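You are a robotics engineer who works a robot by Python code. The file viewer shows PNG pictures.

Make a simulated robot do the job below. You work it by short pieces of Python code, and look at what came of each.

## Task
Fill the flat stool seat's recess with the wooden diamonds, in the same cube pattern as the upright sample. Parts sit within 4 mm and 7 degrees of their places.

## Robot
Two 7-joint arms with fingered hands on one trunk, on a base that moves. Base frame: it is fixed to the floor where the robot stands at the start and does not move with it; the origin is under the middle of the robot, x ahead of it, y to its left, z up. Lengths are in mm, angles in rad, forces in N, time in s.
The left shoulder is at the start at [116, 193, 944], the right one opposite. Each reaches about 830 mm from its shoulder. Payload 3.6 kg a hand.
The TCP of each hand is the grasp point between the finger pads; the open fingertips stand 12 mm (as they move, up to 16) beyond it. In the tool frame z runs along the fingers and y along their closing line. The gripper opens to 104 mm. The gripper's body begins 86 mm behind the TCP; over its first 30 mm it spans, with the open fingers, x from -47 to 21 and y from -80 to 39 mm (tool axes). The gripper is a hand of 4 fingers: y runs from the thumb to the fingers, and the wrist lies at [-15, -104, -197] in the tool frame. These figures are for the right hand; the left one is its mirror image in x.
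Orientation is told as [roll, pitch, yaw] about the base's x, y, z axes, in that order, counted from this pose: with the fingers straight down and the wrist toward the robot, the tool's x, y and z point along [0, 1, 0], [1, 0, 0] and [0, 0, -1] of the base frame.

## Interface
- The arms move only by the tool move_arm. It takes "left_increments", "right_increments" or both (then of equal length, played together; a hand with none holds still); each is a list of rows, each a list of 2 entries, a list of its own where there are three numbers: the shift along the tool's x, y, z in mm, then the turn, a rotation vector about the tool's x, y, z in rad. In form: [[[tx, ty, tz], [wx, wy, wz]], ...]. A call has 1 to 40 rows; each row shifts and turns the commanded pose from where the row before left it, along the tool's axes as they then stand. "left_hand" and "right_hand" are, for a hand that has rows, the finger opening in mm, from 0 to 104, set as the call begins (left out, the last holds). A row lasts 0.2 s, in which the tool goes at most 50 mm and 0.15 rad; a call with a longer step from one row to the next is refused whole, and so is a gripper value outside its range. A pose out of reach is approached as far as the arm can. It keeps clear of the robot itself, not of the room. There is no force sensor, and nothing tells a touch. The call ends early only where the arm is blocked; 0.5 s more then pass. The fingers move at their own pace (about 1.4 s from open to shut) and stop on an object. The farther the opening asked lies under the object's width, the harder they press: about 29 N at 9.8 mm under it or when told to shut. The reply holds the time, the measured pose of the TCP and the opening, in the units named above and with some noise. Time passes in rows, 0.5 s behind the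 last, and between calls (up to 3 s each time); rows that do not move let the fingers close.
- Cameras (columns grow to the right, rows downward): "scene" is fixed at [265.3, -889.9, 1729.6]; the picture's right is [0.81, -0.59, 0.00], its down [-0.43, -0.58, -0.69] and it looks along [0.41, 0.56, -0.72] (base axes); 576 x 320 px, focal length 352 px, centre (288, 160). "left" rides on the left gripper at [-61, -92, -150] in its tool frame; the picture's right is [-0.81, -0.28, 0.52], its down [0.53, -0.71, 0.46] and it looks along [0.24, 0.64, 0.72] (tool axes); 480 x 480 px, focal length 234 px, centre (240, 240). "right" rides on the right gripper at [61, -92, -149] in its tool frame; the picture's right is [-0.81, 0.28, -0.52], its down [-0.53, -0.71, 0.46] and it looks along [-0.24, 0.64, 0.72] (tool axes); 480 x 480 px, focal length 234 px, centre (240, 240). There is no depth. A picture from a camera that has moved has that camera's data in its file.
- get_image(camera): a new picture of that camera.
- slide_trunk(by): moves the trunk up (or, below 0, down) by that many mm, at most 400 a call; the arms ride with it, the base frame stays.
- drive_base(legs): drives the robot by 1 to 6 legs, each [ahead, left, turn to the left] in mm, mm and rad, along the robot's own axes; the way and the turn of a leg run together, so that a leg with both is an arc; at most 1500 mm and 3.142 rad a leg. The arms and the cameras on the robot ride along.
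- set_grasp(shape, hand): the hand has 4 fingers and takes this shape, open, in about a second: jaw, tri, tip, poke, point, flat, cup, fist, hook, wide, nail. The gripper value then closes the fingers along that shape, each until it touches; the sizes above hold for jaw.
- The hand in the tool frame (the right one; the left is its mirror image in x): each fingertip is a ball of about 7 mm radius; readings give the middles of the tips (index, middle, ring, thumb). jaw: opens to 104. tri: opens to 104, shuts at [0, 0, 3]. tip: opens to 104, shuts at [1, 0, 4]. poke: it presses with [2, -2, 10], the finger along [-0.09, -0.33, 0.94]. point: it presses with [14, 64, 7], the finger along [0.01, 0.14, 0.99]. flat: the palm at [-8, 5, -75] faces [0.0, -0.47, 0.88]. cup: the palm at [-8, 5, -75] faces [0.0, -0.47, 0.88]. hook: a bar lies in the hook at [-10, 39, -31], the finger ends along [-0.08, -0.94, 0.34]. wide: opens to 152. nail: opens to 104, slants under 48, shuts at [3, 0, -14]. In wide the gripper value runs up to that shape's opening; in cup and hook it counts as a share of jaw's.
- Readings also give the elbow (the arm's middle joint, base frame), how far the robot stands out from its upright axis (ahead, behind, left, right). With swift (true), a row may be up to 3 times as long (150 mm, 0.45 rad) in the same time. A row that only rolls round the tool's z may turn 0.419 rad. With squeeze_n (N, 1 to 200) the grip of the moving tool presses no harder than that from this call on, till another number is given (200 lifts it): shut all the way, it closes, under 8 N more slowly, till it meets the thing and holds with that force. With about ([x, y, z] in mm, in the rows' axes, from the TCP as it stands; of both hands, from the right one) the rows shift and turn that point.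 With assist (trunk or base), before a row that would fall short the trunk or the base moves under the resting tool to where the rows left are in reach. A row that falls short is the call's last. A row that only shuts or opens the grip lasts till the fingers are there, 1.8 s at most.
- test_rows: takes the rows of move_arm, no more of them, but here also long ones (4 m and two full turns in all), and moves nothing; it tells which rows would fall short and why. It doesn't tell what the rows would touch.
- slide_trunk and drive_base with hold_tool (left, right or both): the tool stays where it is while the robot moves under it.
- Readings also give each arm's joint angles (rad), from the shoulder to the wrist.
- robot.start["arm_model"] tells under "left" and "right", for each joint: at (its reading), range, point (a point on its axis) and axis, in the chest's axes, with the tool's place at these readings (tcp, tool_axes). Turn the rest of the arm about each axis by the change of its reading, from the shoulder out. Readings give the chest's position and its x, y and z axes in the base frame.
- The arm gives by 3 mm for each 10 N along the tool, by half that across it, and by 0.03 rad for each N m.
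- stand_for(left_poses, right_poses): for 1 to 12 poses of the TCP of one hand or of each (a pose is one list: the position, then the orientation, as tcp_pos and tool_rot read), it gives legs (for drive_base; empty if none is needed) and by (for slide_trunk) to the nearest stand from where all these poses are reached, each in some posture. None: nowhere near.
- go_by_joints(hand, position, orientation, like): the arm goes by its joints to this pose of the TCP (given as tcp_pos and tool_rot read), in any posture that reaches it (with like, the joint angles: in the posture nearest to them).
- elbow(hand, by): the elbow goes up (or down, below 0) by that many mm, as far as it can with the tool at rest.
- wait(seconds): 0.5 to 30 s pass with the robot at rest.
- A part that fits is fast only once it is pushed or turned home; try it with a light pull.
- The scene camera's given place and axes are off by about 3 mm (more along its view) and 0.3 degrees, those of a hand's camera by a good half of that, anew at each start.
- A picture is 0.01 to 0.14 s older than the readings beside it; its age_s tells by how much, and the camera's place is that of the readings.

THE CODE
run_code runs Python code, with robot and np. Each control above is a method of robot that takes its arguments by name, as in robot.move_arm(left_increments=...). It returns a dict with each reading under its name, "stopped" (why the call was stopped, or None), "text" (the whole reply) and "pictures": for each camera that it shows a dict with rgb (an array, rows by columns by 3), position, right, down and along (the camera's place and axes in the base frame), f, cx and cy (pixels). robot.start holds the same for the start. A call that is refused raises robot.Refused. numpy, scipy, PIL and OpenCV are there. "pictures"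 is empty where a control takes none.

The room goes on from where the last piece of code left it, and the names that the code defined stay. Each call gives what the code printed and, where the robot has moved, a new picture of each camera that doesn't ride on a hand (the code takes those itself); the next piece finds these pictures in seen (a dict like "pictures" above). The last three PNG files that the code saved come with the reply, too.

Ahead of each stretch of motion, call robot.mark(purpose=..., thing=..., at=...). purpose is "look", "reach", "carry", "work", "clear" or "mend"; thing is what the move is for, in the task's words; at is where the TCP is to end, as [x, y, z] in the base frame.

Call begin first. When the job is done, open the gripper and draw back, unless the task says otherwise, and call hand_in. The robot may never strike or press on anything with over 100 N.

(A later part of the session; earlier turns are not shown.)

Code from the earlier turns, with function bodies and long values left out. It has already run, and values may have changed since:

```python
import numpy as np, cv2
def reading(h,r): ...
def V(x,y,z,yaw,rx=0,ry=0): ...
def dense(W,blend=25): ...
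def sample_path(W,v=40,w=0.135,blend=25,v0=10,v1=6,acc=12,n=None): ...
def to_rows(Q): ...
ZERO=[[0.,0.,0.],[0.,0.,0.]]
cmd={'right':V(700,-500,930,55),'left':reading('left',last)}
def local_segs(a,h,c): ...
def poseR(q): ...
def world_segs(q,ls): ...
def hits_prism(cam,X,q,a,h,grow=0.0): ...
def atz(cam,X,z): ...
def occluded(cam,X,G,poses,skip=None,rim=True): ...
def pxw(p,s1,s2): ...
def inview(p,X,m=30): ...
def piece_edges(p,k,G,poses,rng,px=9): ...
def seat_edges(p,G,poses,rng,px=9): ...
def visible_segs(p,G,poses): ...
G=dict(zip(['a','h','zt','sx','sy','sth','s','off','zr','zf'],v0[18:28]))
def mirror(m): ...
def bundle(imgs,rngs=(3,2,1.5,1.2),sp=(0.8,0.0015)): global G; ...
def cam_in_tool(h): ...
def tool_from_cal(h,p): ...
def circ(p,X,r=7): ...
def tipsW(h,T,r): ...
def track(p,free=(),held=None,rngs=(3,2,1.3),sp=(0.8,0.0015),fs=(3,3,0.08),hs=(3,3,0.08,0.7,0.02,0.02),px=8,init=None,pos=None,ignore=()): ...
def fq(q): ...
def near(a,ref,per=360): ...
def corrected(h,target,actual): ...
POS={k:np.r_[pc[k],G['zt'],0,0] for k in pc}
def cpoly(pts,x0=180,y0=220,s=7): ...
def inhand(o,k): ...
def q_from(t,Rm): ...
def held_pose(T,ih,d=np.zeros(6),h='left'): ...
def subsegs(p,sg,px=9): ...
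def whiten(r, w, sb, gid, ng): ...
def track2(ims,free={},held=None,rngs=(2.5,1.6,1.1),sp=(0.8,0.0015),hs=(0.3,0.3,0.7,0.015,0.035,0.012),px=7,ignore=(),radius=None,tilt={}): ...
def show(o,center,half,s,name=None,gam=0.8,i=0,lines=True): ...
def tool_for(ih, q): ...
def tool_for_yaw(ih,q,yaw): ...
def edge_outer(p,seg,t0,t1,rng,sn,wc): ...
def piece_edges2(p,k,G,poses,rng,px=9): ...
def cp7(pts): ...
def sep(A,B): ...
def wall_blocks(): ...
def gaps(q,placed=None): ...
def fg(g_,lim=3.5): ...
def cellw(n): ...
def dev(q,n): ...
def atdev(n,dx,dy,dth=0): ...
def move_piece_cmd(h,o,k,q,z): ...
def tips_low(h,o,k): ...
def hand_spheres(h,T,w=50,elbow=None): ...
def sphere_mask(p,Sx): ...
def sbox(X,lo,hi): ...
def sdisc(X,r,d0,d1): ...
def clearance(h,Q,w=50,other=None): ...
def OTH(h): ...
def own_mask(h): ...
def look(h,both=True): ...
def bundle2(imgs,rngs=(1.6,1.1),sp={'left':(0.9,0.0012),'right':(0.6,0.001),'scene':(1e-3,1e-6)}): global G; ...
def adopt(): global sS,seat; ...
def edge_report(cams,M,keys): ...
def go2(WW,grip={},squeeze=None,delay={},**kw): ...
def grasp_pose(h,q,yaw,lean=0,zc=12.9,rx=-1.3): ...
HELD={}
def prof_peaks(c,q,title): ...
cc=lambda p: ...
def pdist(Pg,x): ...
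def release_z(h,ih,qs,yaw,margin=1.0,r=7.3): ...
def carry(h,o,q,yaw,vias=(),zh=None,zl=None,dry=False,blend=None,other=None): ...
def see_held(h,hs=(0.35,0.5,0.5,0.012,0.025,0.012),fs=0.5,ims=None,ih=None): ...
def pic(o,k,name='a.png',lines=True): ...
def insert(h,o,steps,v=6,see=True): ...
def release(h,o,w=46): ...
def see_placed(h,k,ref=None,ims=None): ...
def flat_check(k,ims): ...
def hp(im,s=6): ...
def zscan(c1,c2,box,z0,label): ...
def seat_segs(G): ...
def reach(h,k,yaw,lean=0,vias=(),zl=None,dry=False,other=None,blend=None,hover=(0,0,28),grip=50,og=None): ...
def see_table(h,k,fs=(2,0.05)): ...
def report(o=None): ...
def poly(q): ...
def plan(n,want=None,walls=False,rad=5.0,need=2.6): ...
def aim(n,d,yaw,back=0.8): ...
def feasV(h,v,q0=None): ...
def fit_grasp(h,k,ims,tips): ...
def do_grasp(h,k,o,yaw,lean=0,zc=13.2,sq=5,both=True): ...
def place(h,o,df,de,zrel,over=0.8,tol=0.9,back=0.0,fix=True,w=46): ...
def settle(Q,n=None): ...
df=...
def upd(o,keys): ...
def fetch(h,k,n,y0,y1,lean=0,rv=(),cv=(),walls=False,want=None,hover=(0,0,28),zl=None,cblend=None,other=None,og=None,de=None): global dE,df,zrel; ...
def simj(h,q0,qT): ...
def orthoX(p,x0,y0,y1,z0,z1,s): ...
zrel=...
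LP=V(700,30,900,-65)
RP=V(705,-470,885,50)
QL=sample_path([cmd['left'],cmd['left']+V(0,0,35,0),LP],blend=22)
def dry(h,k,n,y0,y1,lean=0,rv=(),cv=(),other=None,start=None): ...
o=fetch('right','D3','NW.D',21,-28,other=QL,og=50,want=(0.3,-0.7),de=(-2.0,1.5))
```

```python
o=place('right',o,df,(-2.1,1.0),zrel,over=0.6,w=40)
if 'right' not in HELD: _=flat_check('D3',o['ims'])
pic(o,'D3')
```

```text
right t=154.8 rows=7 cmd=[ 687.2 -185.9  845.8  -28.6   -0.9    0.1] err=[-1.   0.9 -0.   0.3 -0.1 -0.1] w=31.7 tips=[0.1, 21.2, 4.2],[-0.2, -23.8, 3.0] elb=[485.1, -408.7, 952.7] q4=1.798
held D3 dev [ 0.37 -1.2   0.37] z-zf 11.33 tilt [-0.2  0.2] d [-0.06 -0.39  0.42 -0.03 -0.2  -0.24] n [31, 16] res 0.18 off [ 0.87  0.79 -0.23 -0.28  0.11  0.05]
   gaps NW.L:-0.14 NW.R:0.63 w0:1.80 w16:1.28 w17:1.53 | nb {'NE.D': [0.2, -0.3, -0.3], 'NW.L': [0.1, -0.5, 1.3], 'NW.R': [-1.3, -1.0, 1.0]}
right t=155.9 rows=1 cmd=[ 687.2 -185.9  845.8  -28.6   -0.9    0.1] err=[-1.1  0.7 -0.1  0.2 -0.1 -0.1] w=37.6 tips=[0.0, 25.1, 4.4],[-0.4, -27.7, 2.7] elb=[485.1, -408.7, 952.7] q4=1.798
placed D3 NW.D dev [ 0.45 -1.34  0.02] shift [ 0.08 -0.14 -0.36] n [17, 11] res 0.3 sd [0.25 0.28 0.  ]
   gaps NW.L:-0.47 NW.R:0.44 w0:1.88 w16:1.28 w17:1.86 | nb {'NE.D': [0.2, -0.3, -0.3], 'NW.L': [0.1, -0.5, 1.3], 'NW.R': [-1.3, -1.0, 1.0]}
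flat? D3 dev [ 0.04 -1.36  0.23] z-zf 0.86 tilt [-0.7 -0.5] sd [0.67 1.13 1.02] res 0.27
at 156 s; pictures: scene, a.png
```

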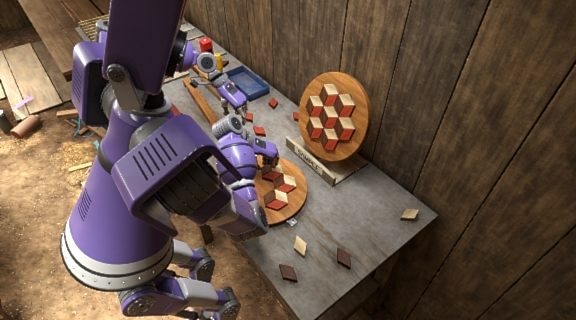

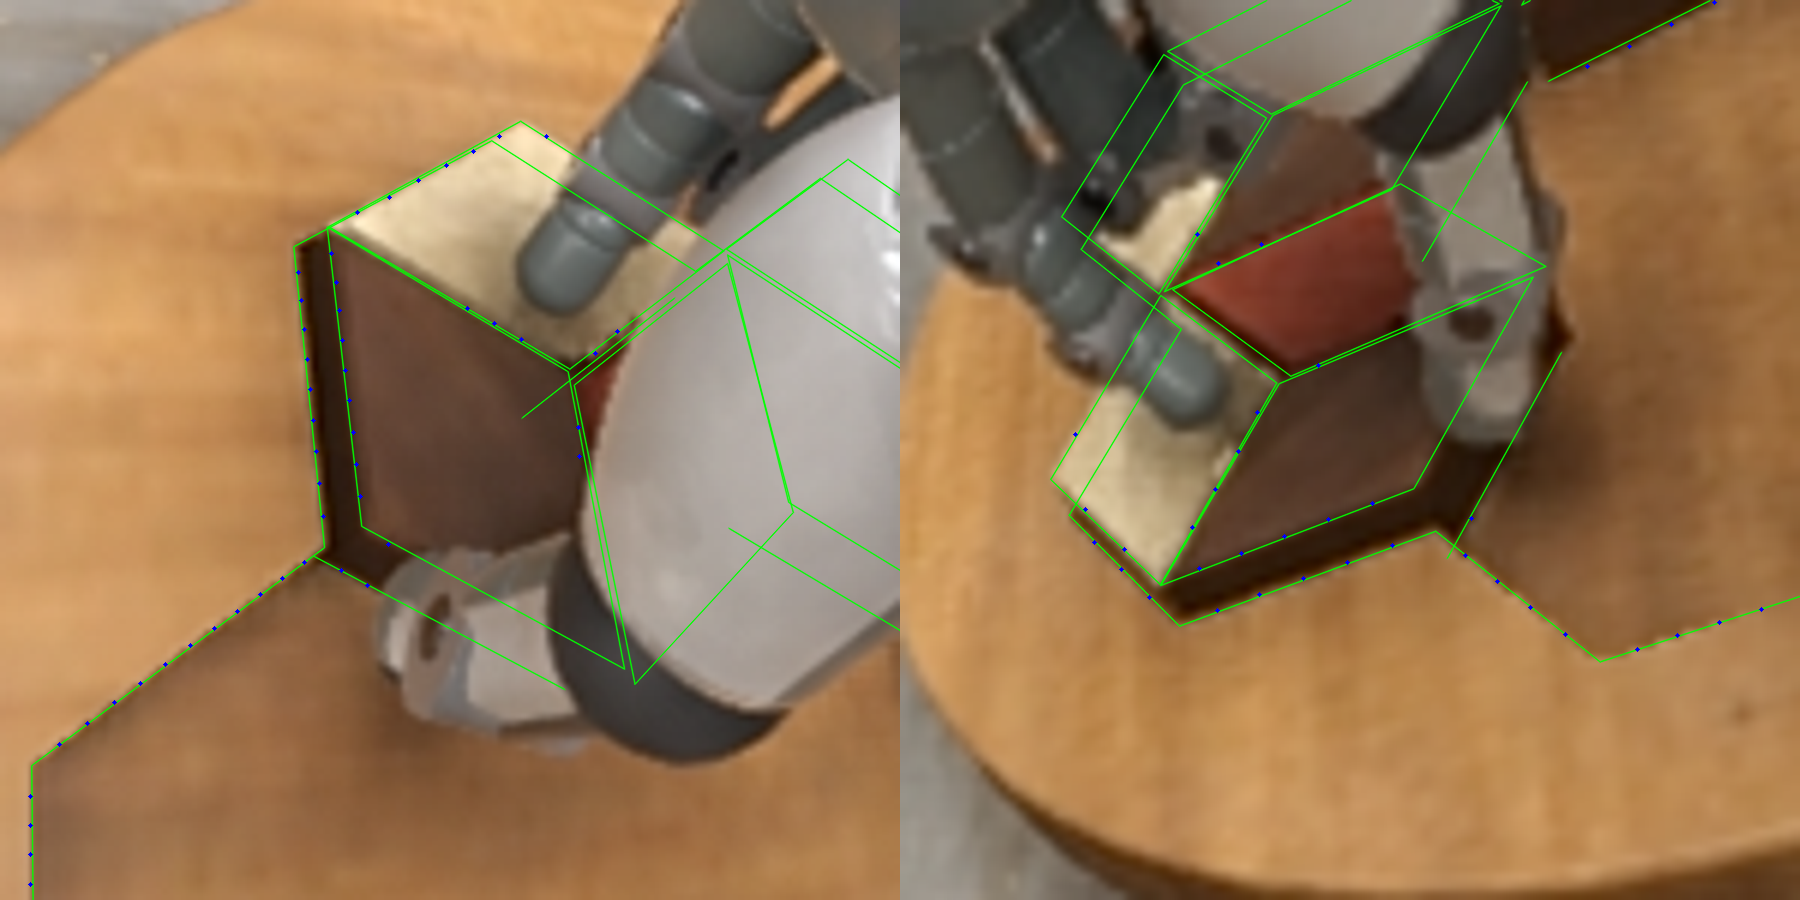

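```python
dry('right','L5','C.L',-72,32,lean=15,rv=[V(740,-480,890,-45,0,8)],cv=[V(760,-480,880,-20,0,15)])
dry('right','L5','C.L',-72,-28,lean=15,rv=[V(740,-480,890,-45,0,8)],cv=[V(760,-480,880,-20,0,15)])
dry('right','L5','C.L',48,32,lean=0,rv=[V(740,-480,890,0,0,0)],cv=[V(760,-480,880,40,0,0)])
dry('right','L5','C.L',48,32,lean=-10,rv=[V(740,-480,890,0,0,0)],cv=[V(760,-480,880,40,0,-10)])
dry('right','L5','C.L',48,32,lean=10,rv=[V(740,-480,890,0,0,0)],cv=[V(760,-480,880,40,0,10)])
```

```text
gp [ 949.7 -599.6  818.5  -71.9   -1.3   15. ] pl [ 657.2 -240.   834.6   31.7   -1.3   15. ] 13
clear {'board': 56}
every row is in reach
right fingertips at the last pose, as now bent (base frame): [[677.0, -226.0, 839.0], [665.0, -262.0, 895.0], [673.0, -278.0, 897.0], [632.0, -254.0, 839.0]]
gp [ 949.7 -599.6  818.5  -71.9   -1.3   15. ] pl [ 655.8 -242.3  834.6  -28.3   -1.3   15. ] 13
clear {}
every row is in reach
right fingertips at the last pose, as now bent (base frame): [[678.0, -253.0, 839.0], [640.0, -261.0, 895.0], [630.0, -275.0, 897.0], [631.0, -228.0, 839.0]]
gp [ 952.2 -595.7  818.8   48.1   -1.3    0. ] pl [ 656.7 -239.2  834.8   31.7   -1.3    0. ] 13
clear {'board': 56, 'wall': 30}
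right hand would fall short: row 5, 6, 7 (row 5: the arm is stretched; short by 7.0 mm and 0.017 rad; another posture of the arm reaches the last pose; with assist the robot looks for a place from which the rows are in reach)
right fingertips at the last pose, as now bent (base frame): [[677.0, -226.0, 839.0], [657.0, -249.0, 899.0], [664.0, -264.0, 906.0], [632.0, -254.0, 839.0]]
gp [ 951.7 -595.3  818.8   48.1   -1.3  -10. ] pl [ 656.4 -238.6  834.8   31.7   -1.3  -10. ] 13
clear {'board': 56, 'wall': 42}
every row is in reach
right fingertips at the last pose, as now bent (base frame): [[677.0, -226.0, 839.0], [651.0, -240.0, 900.0], [657.0, -254.0, 910.0], [632.0, -254.0, 839.0]]
gp [ 952.7 -596.2  818.6   48.1   -1.3   10. ] pl [ 657.1 -239.8  834.7   31.7   -1.3   10. ] 13
clear {'board': 56, 'wall': 19}
right hand would fall short: row 5, 6, 7 (row 5: the arm is stretched; short by 28.0 mm and 0.105 rad; another posture of the arm reaches the last pose; with assist the robot looks for a place from which the rows are in reach)
right fingertips at the last pose, as now bent (base frame): [[677.0, -226.0, 839.0], [662.0, -258.0, 897.0], [670.0, -274.0, 901.0], [632.0, -254.0, 838.0]]
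at 156 s; pictures: scene
```

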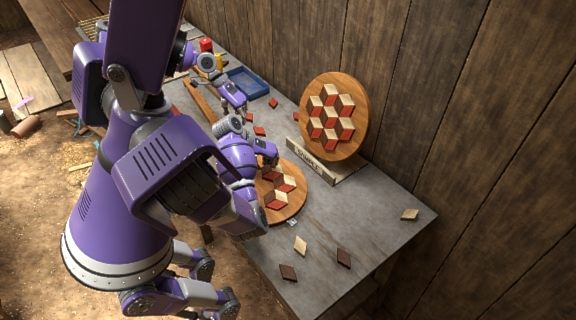

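```python
o=fetch('right','L5','C.L',-72,32,lean=15,rv=[V(765,-480,885,-50,0,8)],cv=[V(770,-480,872,-15,0,15)])
```

```text
clear {'board': 52}
right t=159.8 rows=18 cmd=[ 950.  -600.4  846.7  -71.9   -1.1   15.2] err=[-1.   0.3 -0.4  0.2 -0.  -0.1] w=50.4 tips=[0.9, 31.5, 4.0],[0.3, -33.6, 2.1] elb=[565.8, -528.7, 1014.9] q4=1.117
hover L5 (950.87,-595.57) th=167.84 z=801.51 n [20, 0] res 0.09 off [ 0.16  0.65 -0.45 -0.04  0.06  0.13]
C.L final [ 0.99 -0.57] NE.R:1.14 NE.D:-0.04 E.L:1.00 E.D:2.02 NW.R:-1.80 NW.D:0.66 | entry [-0.42 -1.99] NE.R:1.37 NE.D:0.48 E.L:0.95 E.D:0.08 NW.R:0.14 NW.D:2.59
right t=160.7 rows=3 cmd=[ 950.3 -597.5  818.   -72.2   -1.2   15.1] err=[-0.4  0.8  0.6 -0.1  0.2 -0.1] w=50.4 tips=[0.9, 31.5, 4.0],[0.3, -33.6, 2.1] elb=[564.7, -518.6, 1012.0] q4=1.025
right t=162.2 rows=1 cmd=[ 950.3 -597.5  818.   -72.2   -1.2   15.1] err=[-0.5  0.8  0.4 -0.1  0.2 -0.1] w=31.2 tips=[-0.1, 20.9, 4.1],[0.1, -25.2, 3.6] elb=[564.7, -518.6, 1012.0] q4=1.025
grasp L5 off [-0.45 -0.38 -0.29  0.07 -0.15  0.12] (950.95,-593.93) th=168.05 z=801.51 moved [0.08 1.64] 0.21 inhand [-3.19 -3.28 16.4 ] tips [13.1, 12.8] [26, 0] 0.1
clear {'board': 55}
right t=166.2 rows=19 cmd=[ 656.9 -241.8  855.6   31.5   -1.2   15.1] err=[-1.3 -0.9 -1.2 -0.1 -0.  -0.2] w=30.5 tips=[-0.1, 20.9, 4.1],[0.1, -25.2, 3.6] elb=[426.5, -571.5, 956.4] q4=2.215
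held L5 dev [-0.89 -2.31 -0.31] z-zf 21.45 tilt [0.6 0. ] d [ 0.18  0.25 -0.14 -0.11  0.63  0.16] n [33, 17] res 0.2 off [ 0.16  0.36 -0.01  0.18  0.12  0.21]
   gaps NE.R:1.77 NE.D:0.87 E.L:1.36 E.D:-0.41 NW.R:0.54 NW.D:2.68 | nb {'NE.L': [0.8, -0.3, -0.2], 'NE.R': [0.5, -0.3, 0.0], 'NE.D': [0.2, -0.3, -0.3], 'E.L': [0.7, -0.1, 0.0], 'E.D': [-0.9, 1.2, 3.2], 'NW.L': [0.1, -0.5, 1.3], 'NW.R': [-1.3, -1.0, 1.0], 'NW.D': [0.4, -1.7, -0.1]}
zrel 11.92
at 166 s; pictures: scene, c.png, b.png, a.png
```

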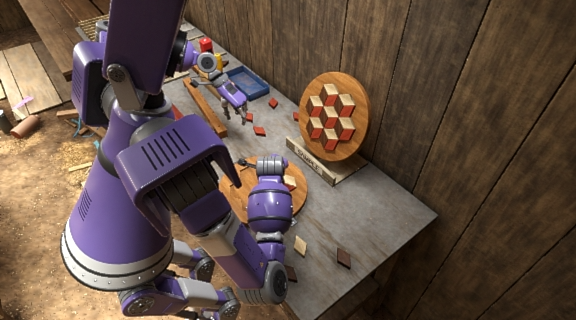

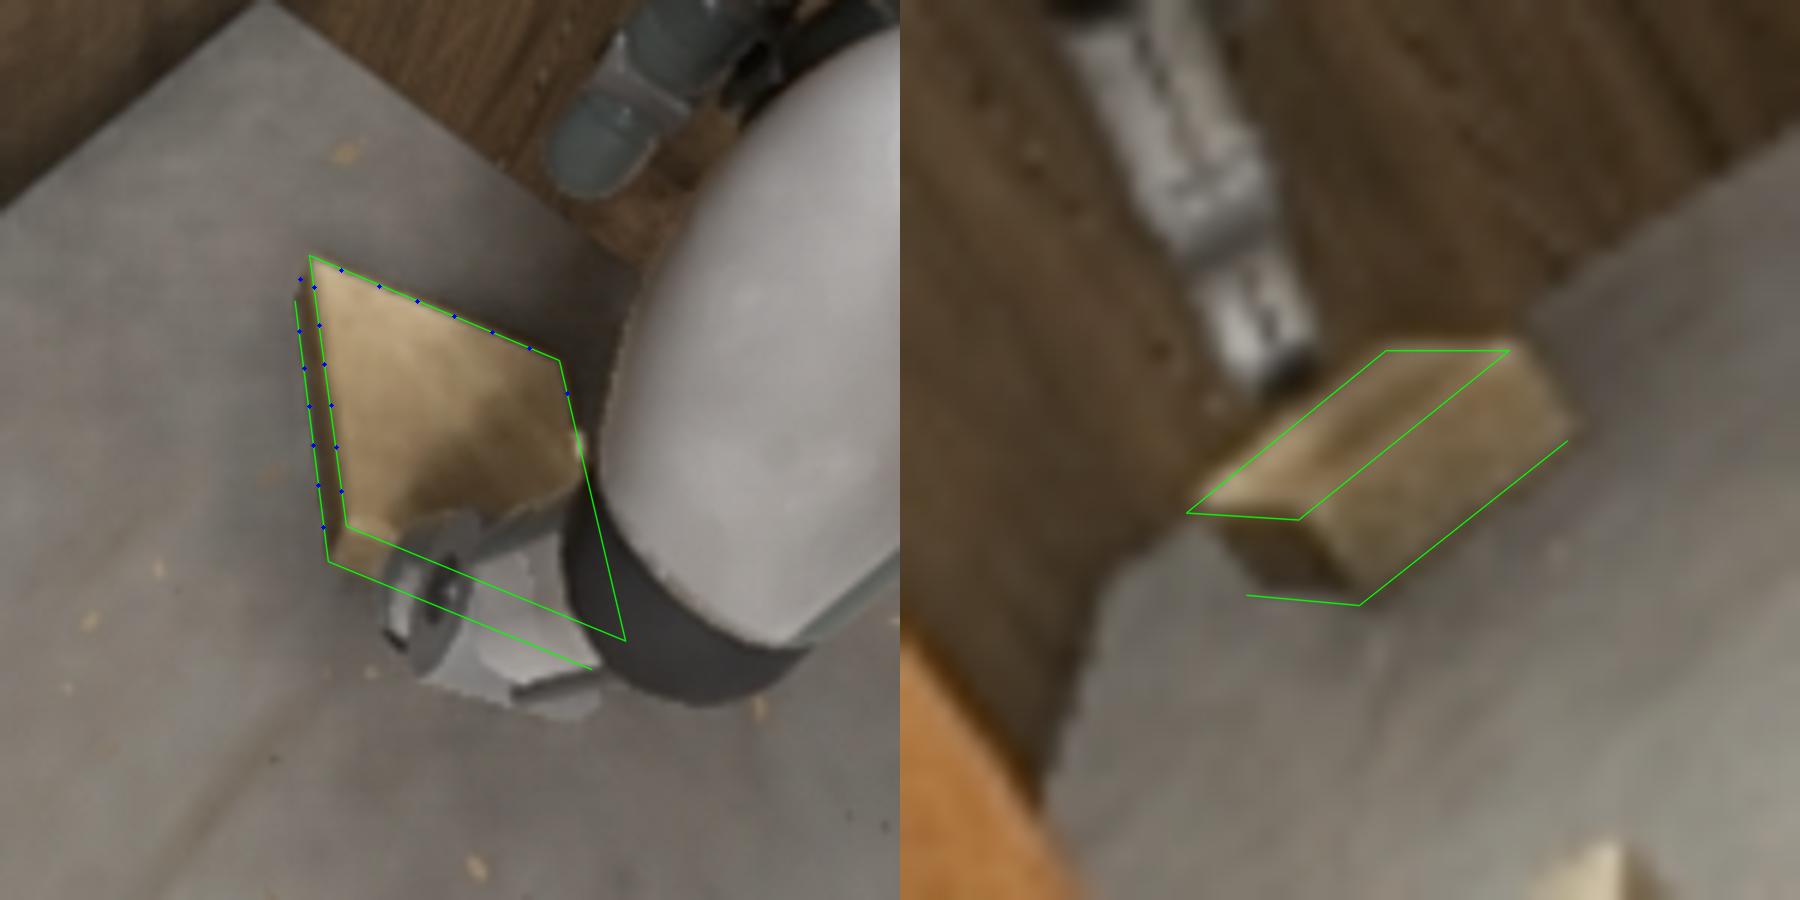

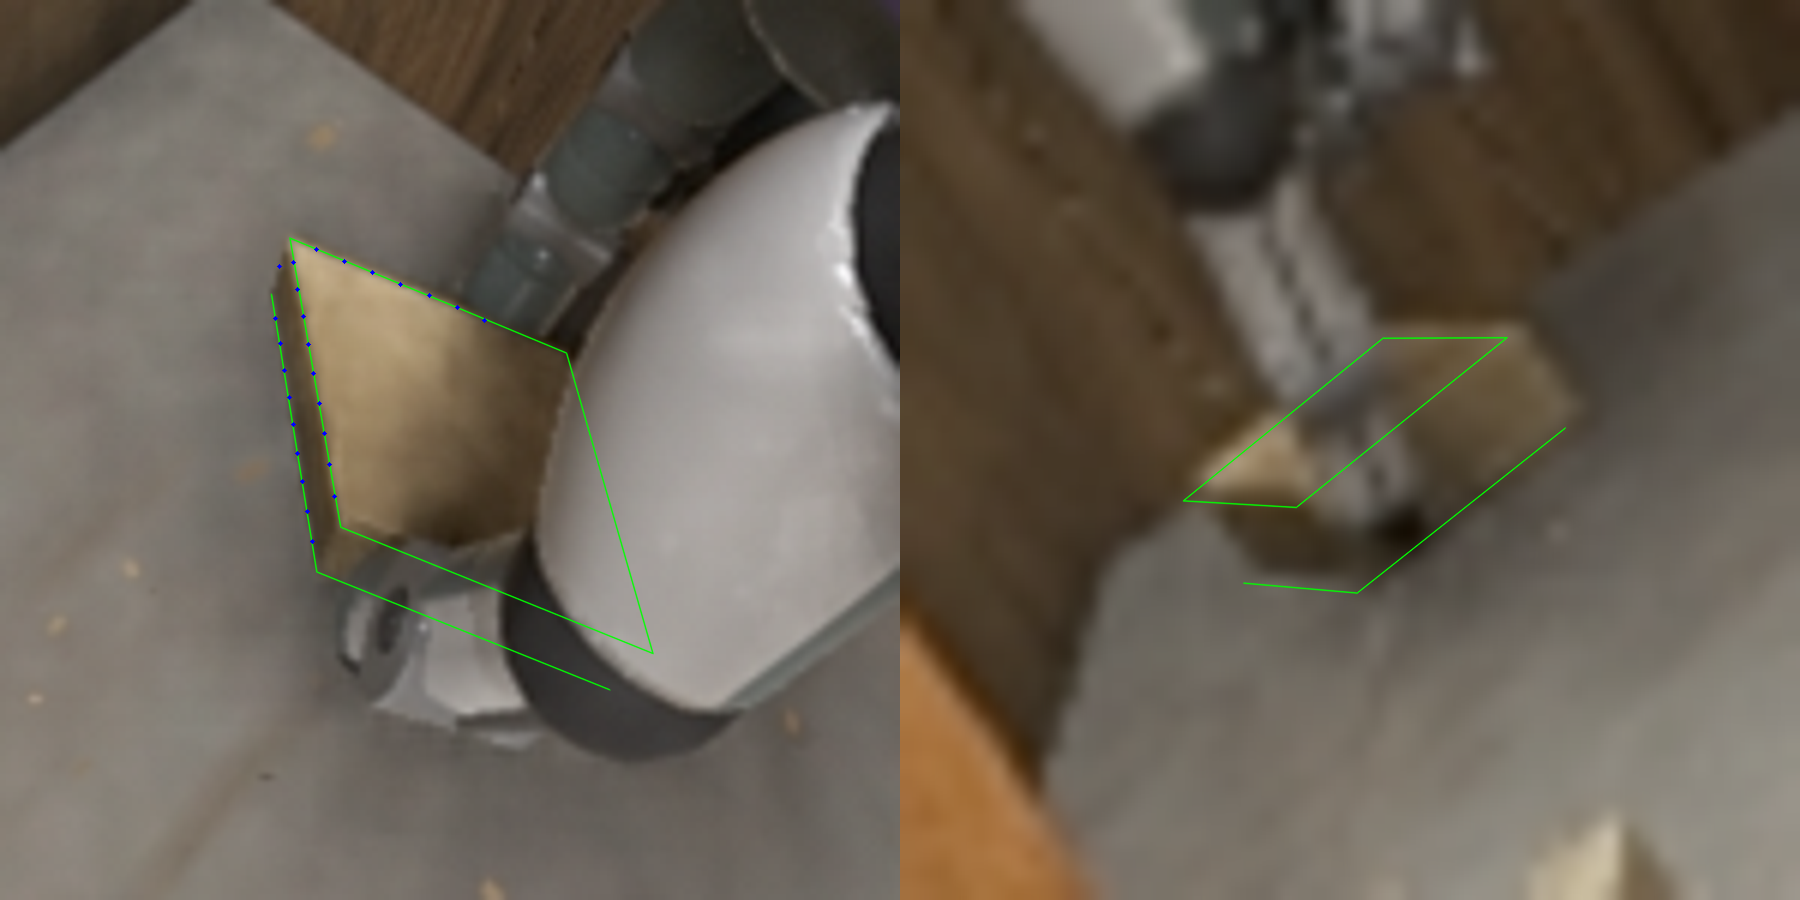

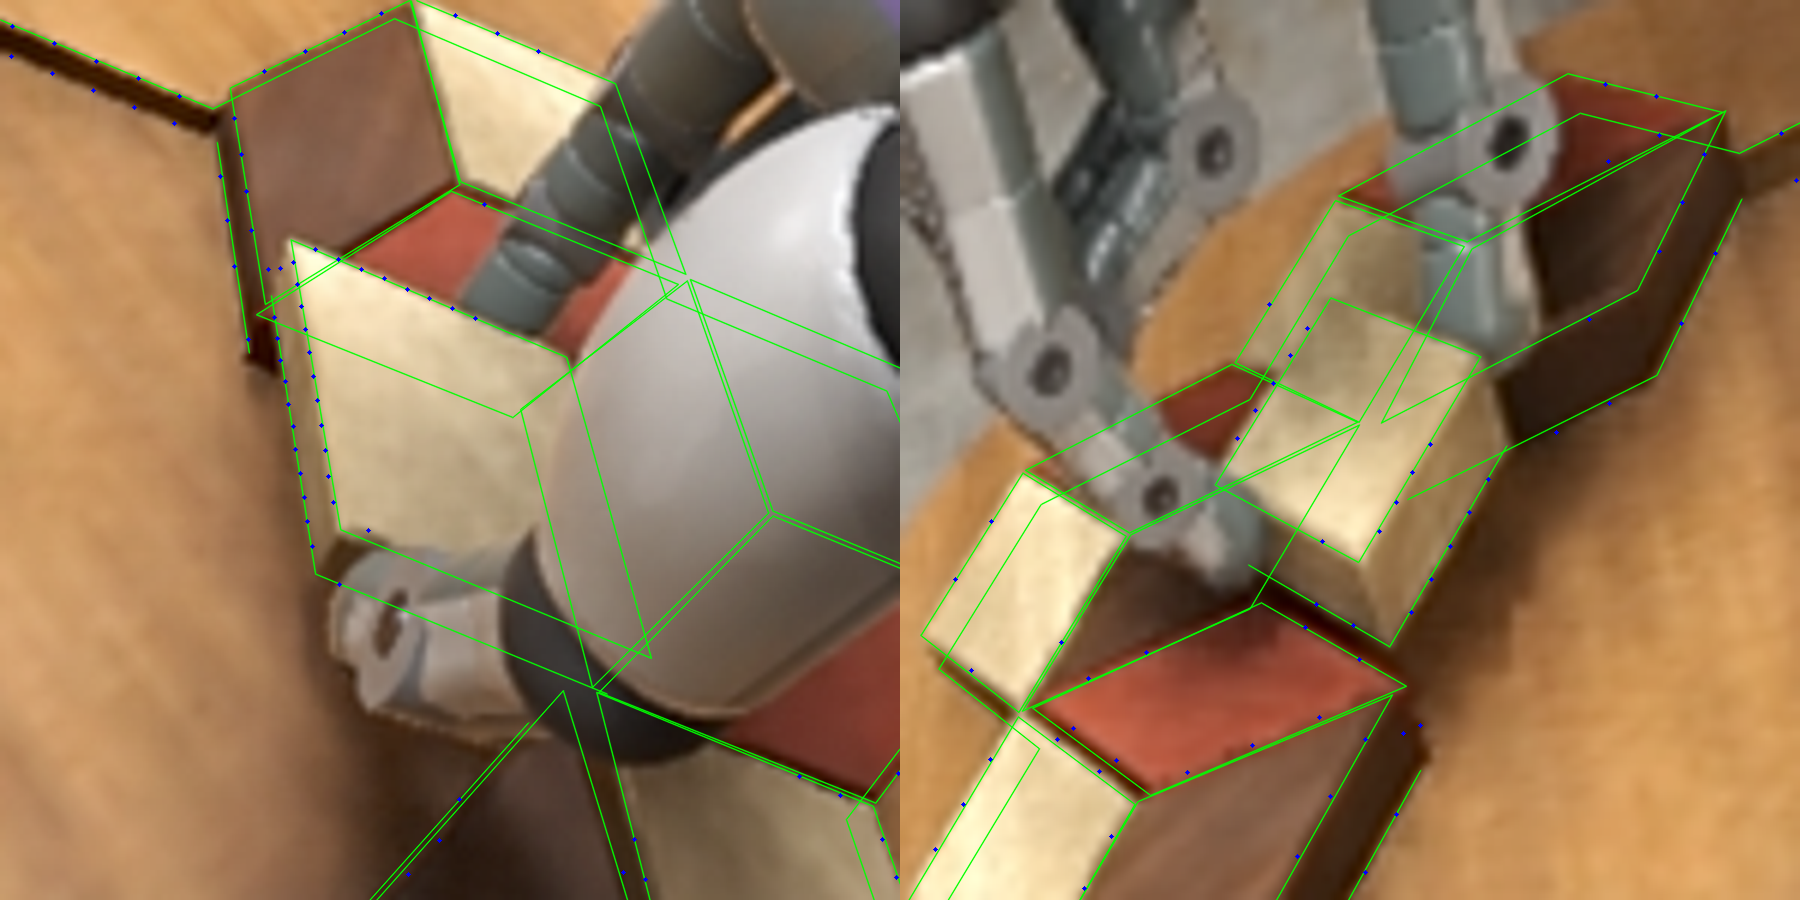

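```python
n='C.L'
for d in [(-4.8,2.9),(-0.9,2.3),(0.8,-0.6)]: print(d,fg(gaps(atdev(n,*d))))
o=insert('right',o,[(atdev(n,-4.8,2.9),zrel+8),(atdev(n,-4.8,2.9),zrel-0.2),(atdev(n,-0.9,2.2),zrel-0.4),(atdev(n,1.1,-0.9),zrel-0.4)])
pic(o,'L5')
```

```text
(-4.8, 2.9) E.D:1.50 NW.R:1.47
(-0.9, 2.3) NE.D:3.04 E.D:2.03 NW.R:-1.61 NW.D:0.55
(0.8, -0.6) NE.R:1.11 NE.D:0.11 E.L:0.82 E.D:2.05 NW.R:-1.62 NW.D:0.53
right t=168.7 rows=12 cmd=[ 658.8 -240.3  845.6   31.8   -1.2   15.1] err=[-0.5 -1.  -0.2 -0.1  0.1 -0.3] w=30.5 tips=[-0.1, 20.9, 4.1],[0.0, -25.9, 3.3] elb=[422.4, -571.4, 955.0] q4=2.183
held L5 dev [ 0.38 -0.14  0.17] z-zf 11.66 tilt [ 1.  -0.3] d [ 0.08 -0.04 -0.28 -0.51  0.84 -0.01] n [32, 12] res 0.25 off [ 0.79 -0.56 -0.06  0.07  0.14  0.22]
   gaps NE.R:1.57 NE.D:0.61 E.L:1.09 E.D:2.45 NW.R:-1.40 NW.D:0.68 | nb {'NE.L': [0.8, -0.3, -0.2], 'NE.R': [0.5, -0.3, 0.0], 'NE.D': [0.2, -0.3, -0.3], 'E.L': [0.7, -0.1, 0.0], 'E.D': [-1.2, 0.8, 3.3], 'NW.L': [0.1, -0.5, 1.3], 'NW.R': [-1.3, -1.0, 1.0], 'NW.D': [0.5, -1.9, -0.1]}
at 169 s; pictures: scene, a.png
```

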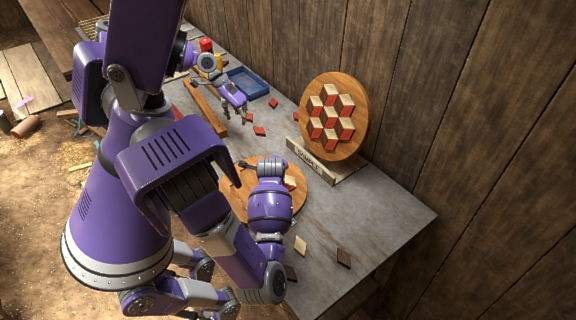

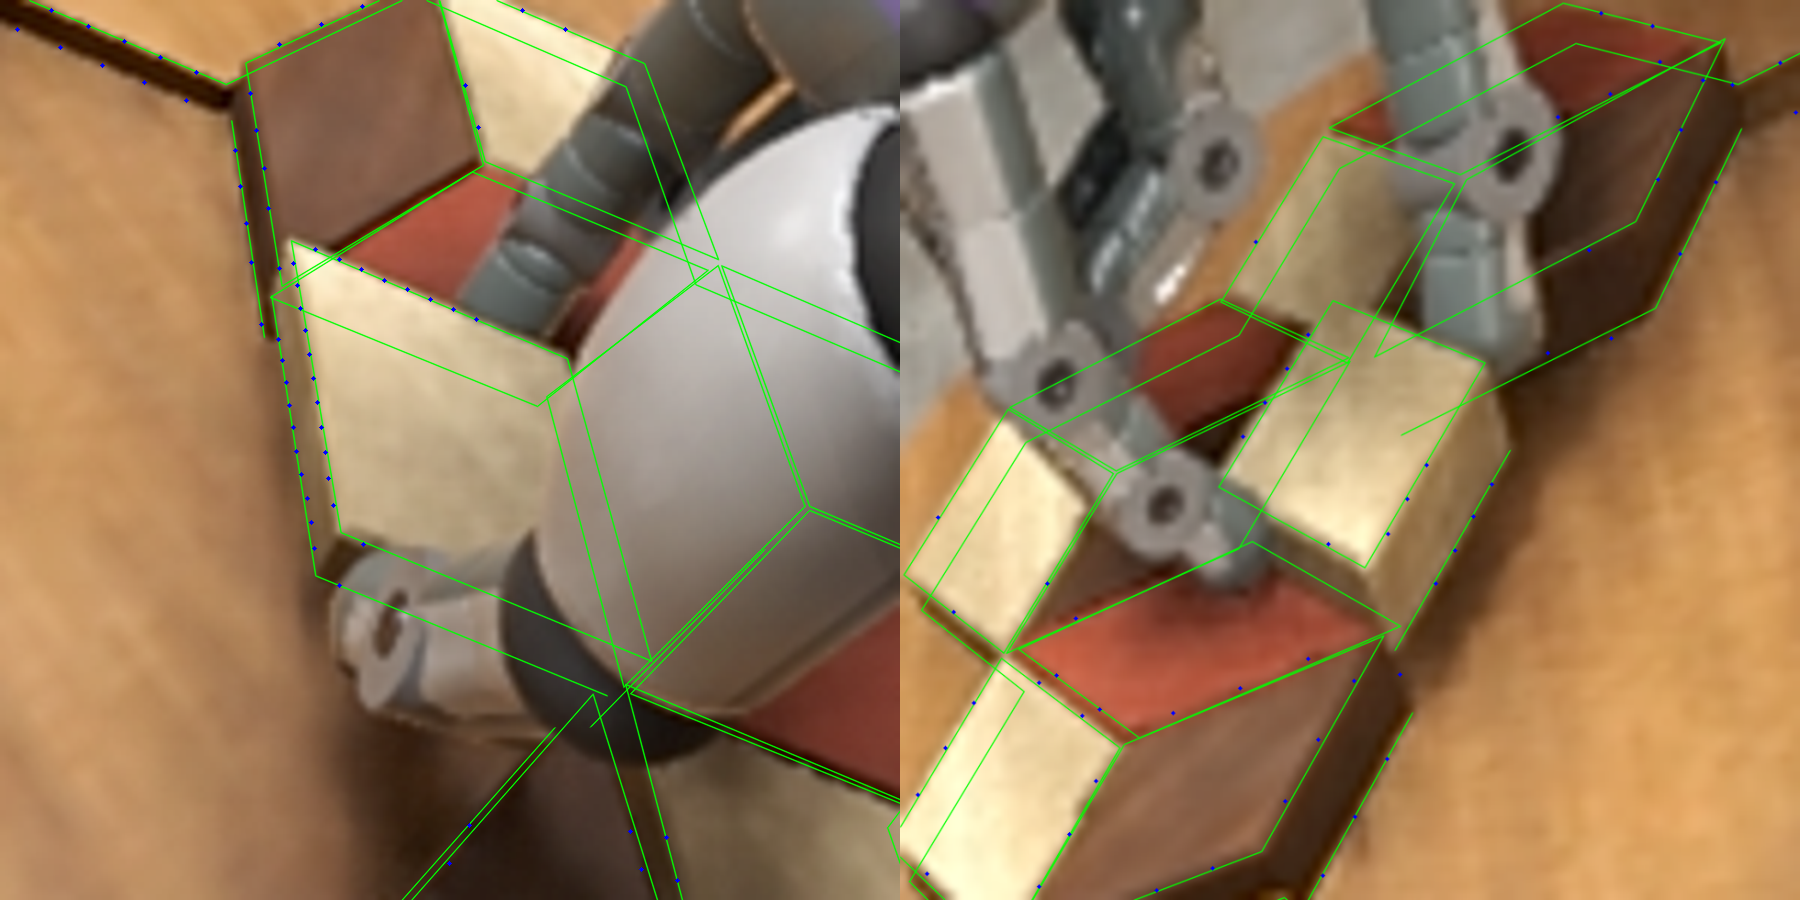

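```python
o=release('right',o,39);_=flat_check('L5',o['ims']);pic(o,'L5')
```

```text
right t=170.0 rows=1 cmd=[ 658.8 -240.3  845.6   31.8   -1.2   15.1] err=[-0.5 -0.8 -0.2 -0.1  0.1 -0.3] w=38.4 tips=[-0.1, 26.1, 3.8],[-0.3, -28.6, 2.4] elb=[422.4, -571.4, 955.0] q4=2.183
placed L5 C.L dev [-0.32 -0.1   0.82] shift [-0.7   0.04  0.65] n [19, 13] res 0.15 sd [0.15 0.27 0.  ]
   gaps NE.R:1.78 NE.D:0.90 E.L:1.37 E.D:2.16 NW.R:-0.48 NW.D:1.65 | nb {'NE.L': [0.8, -0.3, -0.2], 'NE.R': [0.5, -0.3, 0.0], 'NE.D': [0.2, -0.3, -0.3], 'E.L': [0.7, -0.1, 0.0], 'E.D': [-1.2, 0.8, 3.3], 'NW.L': [0.1, -0.5, 1.3], 'NW.R': [-1.3, -1.0, 1.0], 'NW.D': [0.4, -1.8, 0.0]}
flat? L5 dev [-0.37  0.11  1.12] z-zf 0.77 tilt [ 0.2 -1.1] sd [0.38 0.84 1.26] res 0.24
at 170 s; pictures: scene, a.png
```

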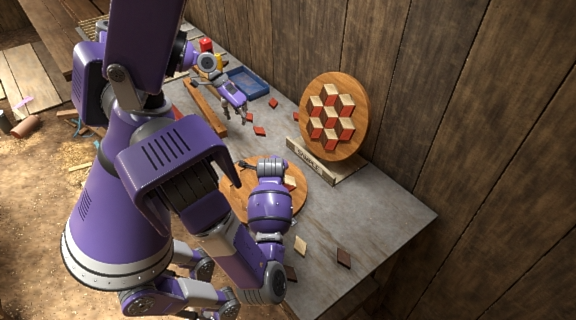

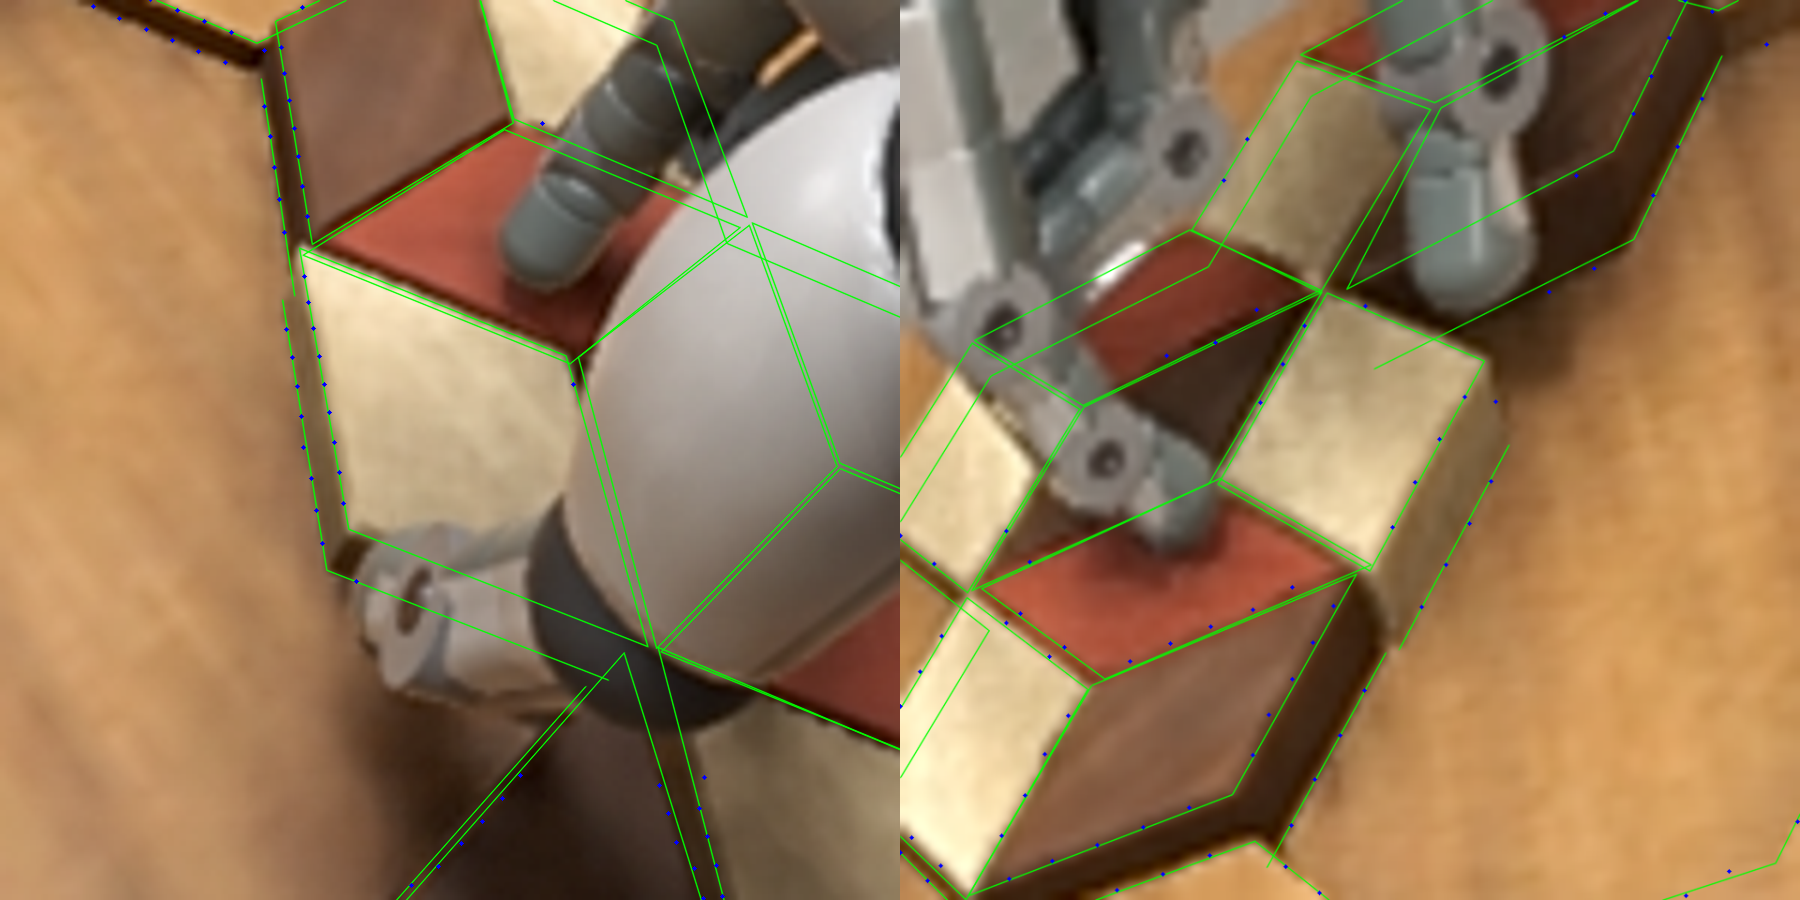

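```python
for y0,y1,ln in [(-30,32,10),(-30,32,0),(-30,32,16),(30,-88,0),(30,-88,10),(30,-88,-10)]:
    print(y0,y1,ln);dry('left','R5','C.R',y0,y1,lean=ln,cv=[V(765,0,872,(y0+y1)/2,0,ln)],other=RP)
QR=sample_path([cmd['right'],cmd['right']+V(0,0,35,0),RP],blend=22)
print(len(QR),clearance('right',QR,45),robot.test_rows(right_increments=to_rows(QR))['text'])
```

```text
-30 32 10
gp [959.4  -7.6 818.5 -29.7  -1.3  10. ] pl [ 625.2 -258.9  834.5   31.7   -1.3   10. ] 10
clear {'disc': 34, 'board': 59, 'wall': 16, 'bar': 50}
every row is in reach
left fingertips at the last pose, as now bent (base frame): [[650.0, -242.0, 839.0], [619.0, -261.0, 890.0], [608.0, -251.0, 902.0], [595.0, -276.0, 839.0]]
right fingertips at the last pose, as now bent (base frame): [[721.0, -450.0, 881.0], [708.0, -478.0, 934.0], [719.0, -492.0, 942.0], [686.0, -492.0, 882.0]]
-30 32 0
gp [959.8  -7.1 818.5 -29.7  -1.3   0. ] pl [ 624.8 -258.3  834.6   31.7   -1.3    0. ] 10
clear {'disc': 46, 'wall': 7, 'bar': 50}
every row is in reach
left fingertips at the last pose, as now bent (base frame): [[650.0, -242.0, 839.0], [615.0, -253.0, 889.0], [603.0, -242.0, 898.0], [595.0, -276.0, 839.0]]
right fingertips at the last pose, as now bent (base frame): [[721.0, -450.0, 881.0], [708.0, -478.0, 934.0], [719.0, -492.0, 942.0], [686.0, -492.0, 882.0]]
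-30 32 16
gp [959.2  -7.9 818.4 -29.7  -1.3  16. ] pl [ 625.4 -259.2  834.5   31.7   -1.3   16. ] 10
clear {'disc': 27, 'board': 57, 'wall': 18, 'bar': 50}
every row is in reach
left fingertips at the last pose, as now bent (base frame): [[650.0, -242.0, 839.0], [622.0, -265.0, 890.0], [612.0, -257.0, 903.0], [595.0, -276.0, 839.0]]
right fingertips at the last pose, as now bent (base frame): [[721.0, -450.0, 881.0], [708.0, -478.0, 934.0], [719.0, -492.0, 942.0], [686.0, -492.0, 882.0]]
30 -88 0
gp [959.7  -5.6 818.5  30.3  -1.3   0. ] pl [ 623.7 -260.5  834.6  -88.3   -1.3    0. ] 12
clear {'disc': -31, 'board': 51, 'stand': 27, 'wall': 9, 'bar': 50}
every row is in reach
left fingertips at the last pose, as now bent (base frame): [[623.0, -293.0, 839.0], [631.0, -256.0, 889.0], [647.0, -252.0, 898.0], [621.0, -228.0, 839.0]]
right fingertips at the last pose, as now bent (base frame): [[721.0, -450.0, 881.0], [708.0, -478.0, 934.0], [719.0, -492.0, 942.0], [686.0, -492.0, 882.0]]
30 -88 10
gp [960.1  -6.2 818.5  30.3  -1.3  10. ] pl [ 623.  -260.5  834.5  -88.3   -1.3   10. ] 12
clear {'disc': -40, 'board': 51, 'stand': 5, 'wall': 6, 'bar': 50}
every row is in reach
left fingertips at the last pose, as now bent (base frame): [[623.0, -293.0, 839.0], [622.0, -257.0, 890.0], [636.0, -252.0, 902.0], [621.0, -228.0, 839.0]]
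right fingertips at the last pose, as now bent (base frame): [[721.0, -450.0, 881.0], [708.0, -478.0, 934.0], [719.0, -492.0, 942.0], [686.0, -492.0, 882.0]]
30 -88 -10
gp [959.4  -5.1 818.5  30.3  -1.3 -10. ] pl [ 624.3 -260.5  834.5  -88.3   -1.3  -10. ] 12
clear {'disc': -16, 'board': 50, 'stand': 50, 'wall': 12, 'bar': 50}
every row is in reach
left fingertips at the last pose, as now bent (base frame): [[623.0, -293.0, 839.0], [640.0, -256.0, 887.0], [657.0, -252.0, 893.0], [621.0, -228.0, 839.0]]
right fingertips at the last pose, as now bent (base frame): [[721.0, -450.0, 881.0], [708.0, -478.0, 934.0], [719.0, -492.0, 942.0], [686.0, -492.0, 882.0]]
11 {} every row is in reach
right fingertips at the last pose, as now bent (base frame): [[721.0, -450.0, 881.0], [708.0, -478.0, 934.0], [719.0, -492.0, 942.0], [686.0, -492.0, 882.0]]
at 170 s; pictures: scene
```

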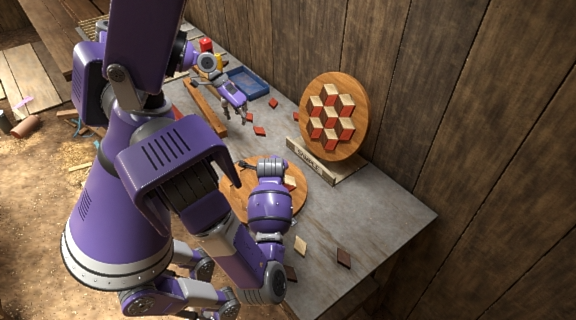

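```python
_clearance=clearance
def guard(h,Q,w=50,other=None):
    c=_clearance(h,Q,w,other)
    if GUARD[0] and min(list(c.values())+[99])<GUARD[0]: raise RuntimeError('too close '+str(c))
    return c
GUARD=[0];clearance=guard
def F(*a,lim=8,**k):
    GUARD[0]=lim
    try: return fetch(*a,**k)
    finally: GUARD[0]=0
o=F('left','R5','C.R',-30,32,lean=11,cv=[V(770,-15,872,-10,0,11)],other=QR,og=50)
```

```text
clear {'disc': 36, 'wall': 15, 'bar': 48}
left t=172.6 rows=11 cmd=[961.2  -5.9 848.5 -29.7  -1.3  11.2] err=[-1.9  1.1 -2.7 -0.1  0.  -0.1] w=47.5 tips=[0.3, 32.4, 4.1],[-0.3, -32.3, 3.6] elb=[603.2, 121.7, 1150.3] q4=1.129
right t=172.6 rows=11 cmd=[ 705. -470.  885.   50.    0.    0.] err=[-0.7 -0.3  0.7 -0.3 -0.2 -0.1] w=47.9 tips=[0.3, 32.1, 4.2],[-0.5, -32.4, 3.4] elb=[406.5, -723.7, 1097.8] q4=2.114
hover R5 (958.45,-6.08) th=90.19 z=801.51 n [28, 0] res 0.16 off [1.08 0.28 3.52 0.06 0.04 0.19]
C.R final [ 1.16 -0.67] NE.R:0.57 NE.D:0.76 E.L:0.86 E.D:-2.27 C.L:-0.03 | entry [-2.37  2.86] E.D:1.27 C.L:1.25
left t=173.6 rows=3 cmd=[960.4  -7.1 821.9 -29.7  -1.3  11.2] err=[-1.6  0.5 -0.6 -0.  -0.  -0.1] w=47.5 tips=[0.3, 32.4, 4.1],[-0.3, -32.3, 3.6] elb=[601.0, 109.0, 1131.6] q4=1.059
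left t=175.1 rows=1 cmd=[960.4  -7.1 821.9 -29.7  -1.3  11.2] err=[-1.5  0.4 -0.7 -0.  -0.  -0.1] w=32.9 tips=[-1.2, 23.2, 3.6],[0.4, -23.1, 3.1] elb=[601.0, 109.0, 1131.6] q4=1.059
grasp R5 off [1.24 0.53 3.01 0.02 0.15 0.11] (958.79,-6.78) th=90.69 z=801.51 moved [ 0.34 -0.71] 0.49 inhand [-2.78 -1.18 17.13] tips [14.2, 13.8] [26, 0] 0.1
clear {'disc': 28, 'board': 52, 'wall': 16}
left t=178.9 rows=17 cmd=[ 623.3 -255.8  859.5   31.3   -1.3   11.2] err=[-2.  -0.8 -0.   0.2 -0.   0.2] w=32.9 tips=[-1.2, 23.2, 3.6],[0.4, -23.1, 3.1] elb=[658.9, -80.6, 1137.1] q4=1.986
held R5 dev [-2.64  3.28 -0.31] z-zf 22.97 tilt [0.1 1.1] d [-0.19 -0.12  0.4   0.82  0.32  0.66] n [34, 34] res 0.63 off [ 1.22  0.01  1.16 -0.15  0.17 -0.22]
   gaps E.D:1.54 C.L:1.51 | nb {'NE.D': [0.2, -0.3, -0.3], 'E.L': [0.7, -0.1, 0.0], 'E.D': [-1.2, 0.8, 3.3], 'NW.R': [-1.3, -1.0, 1.0], 'C.L': [-0.2, 0.4, 0.6]}
zrel 9.83
at 179 s; pictures: scene, c.png, b.png, a.png
```

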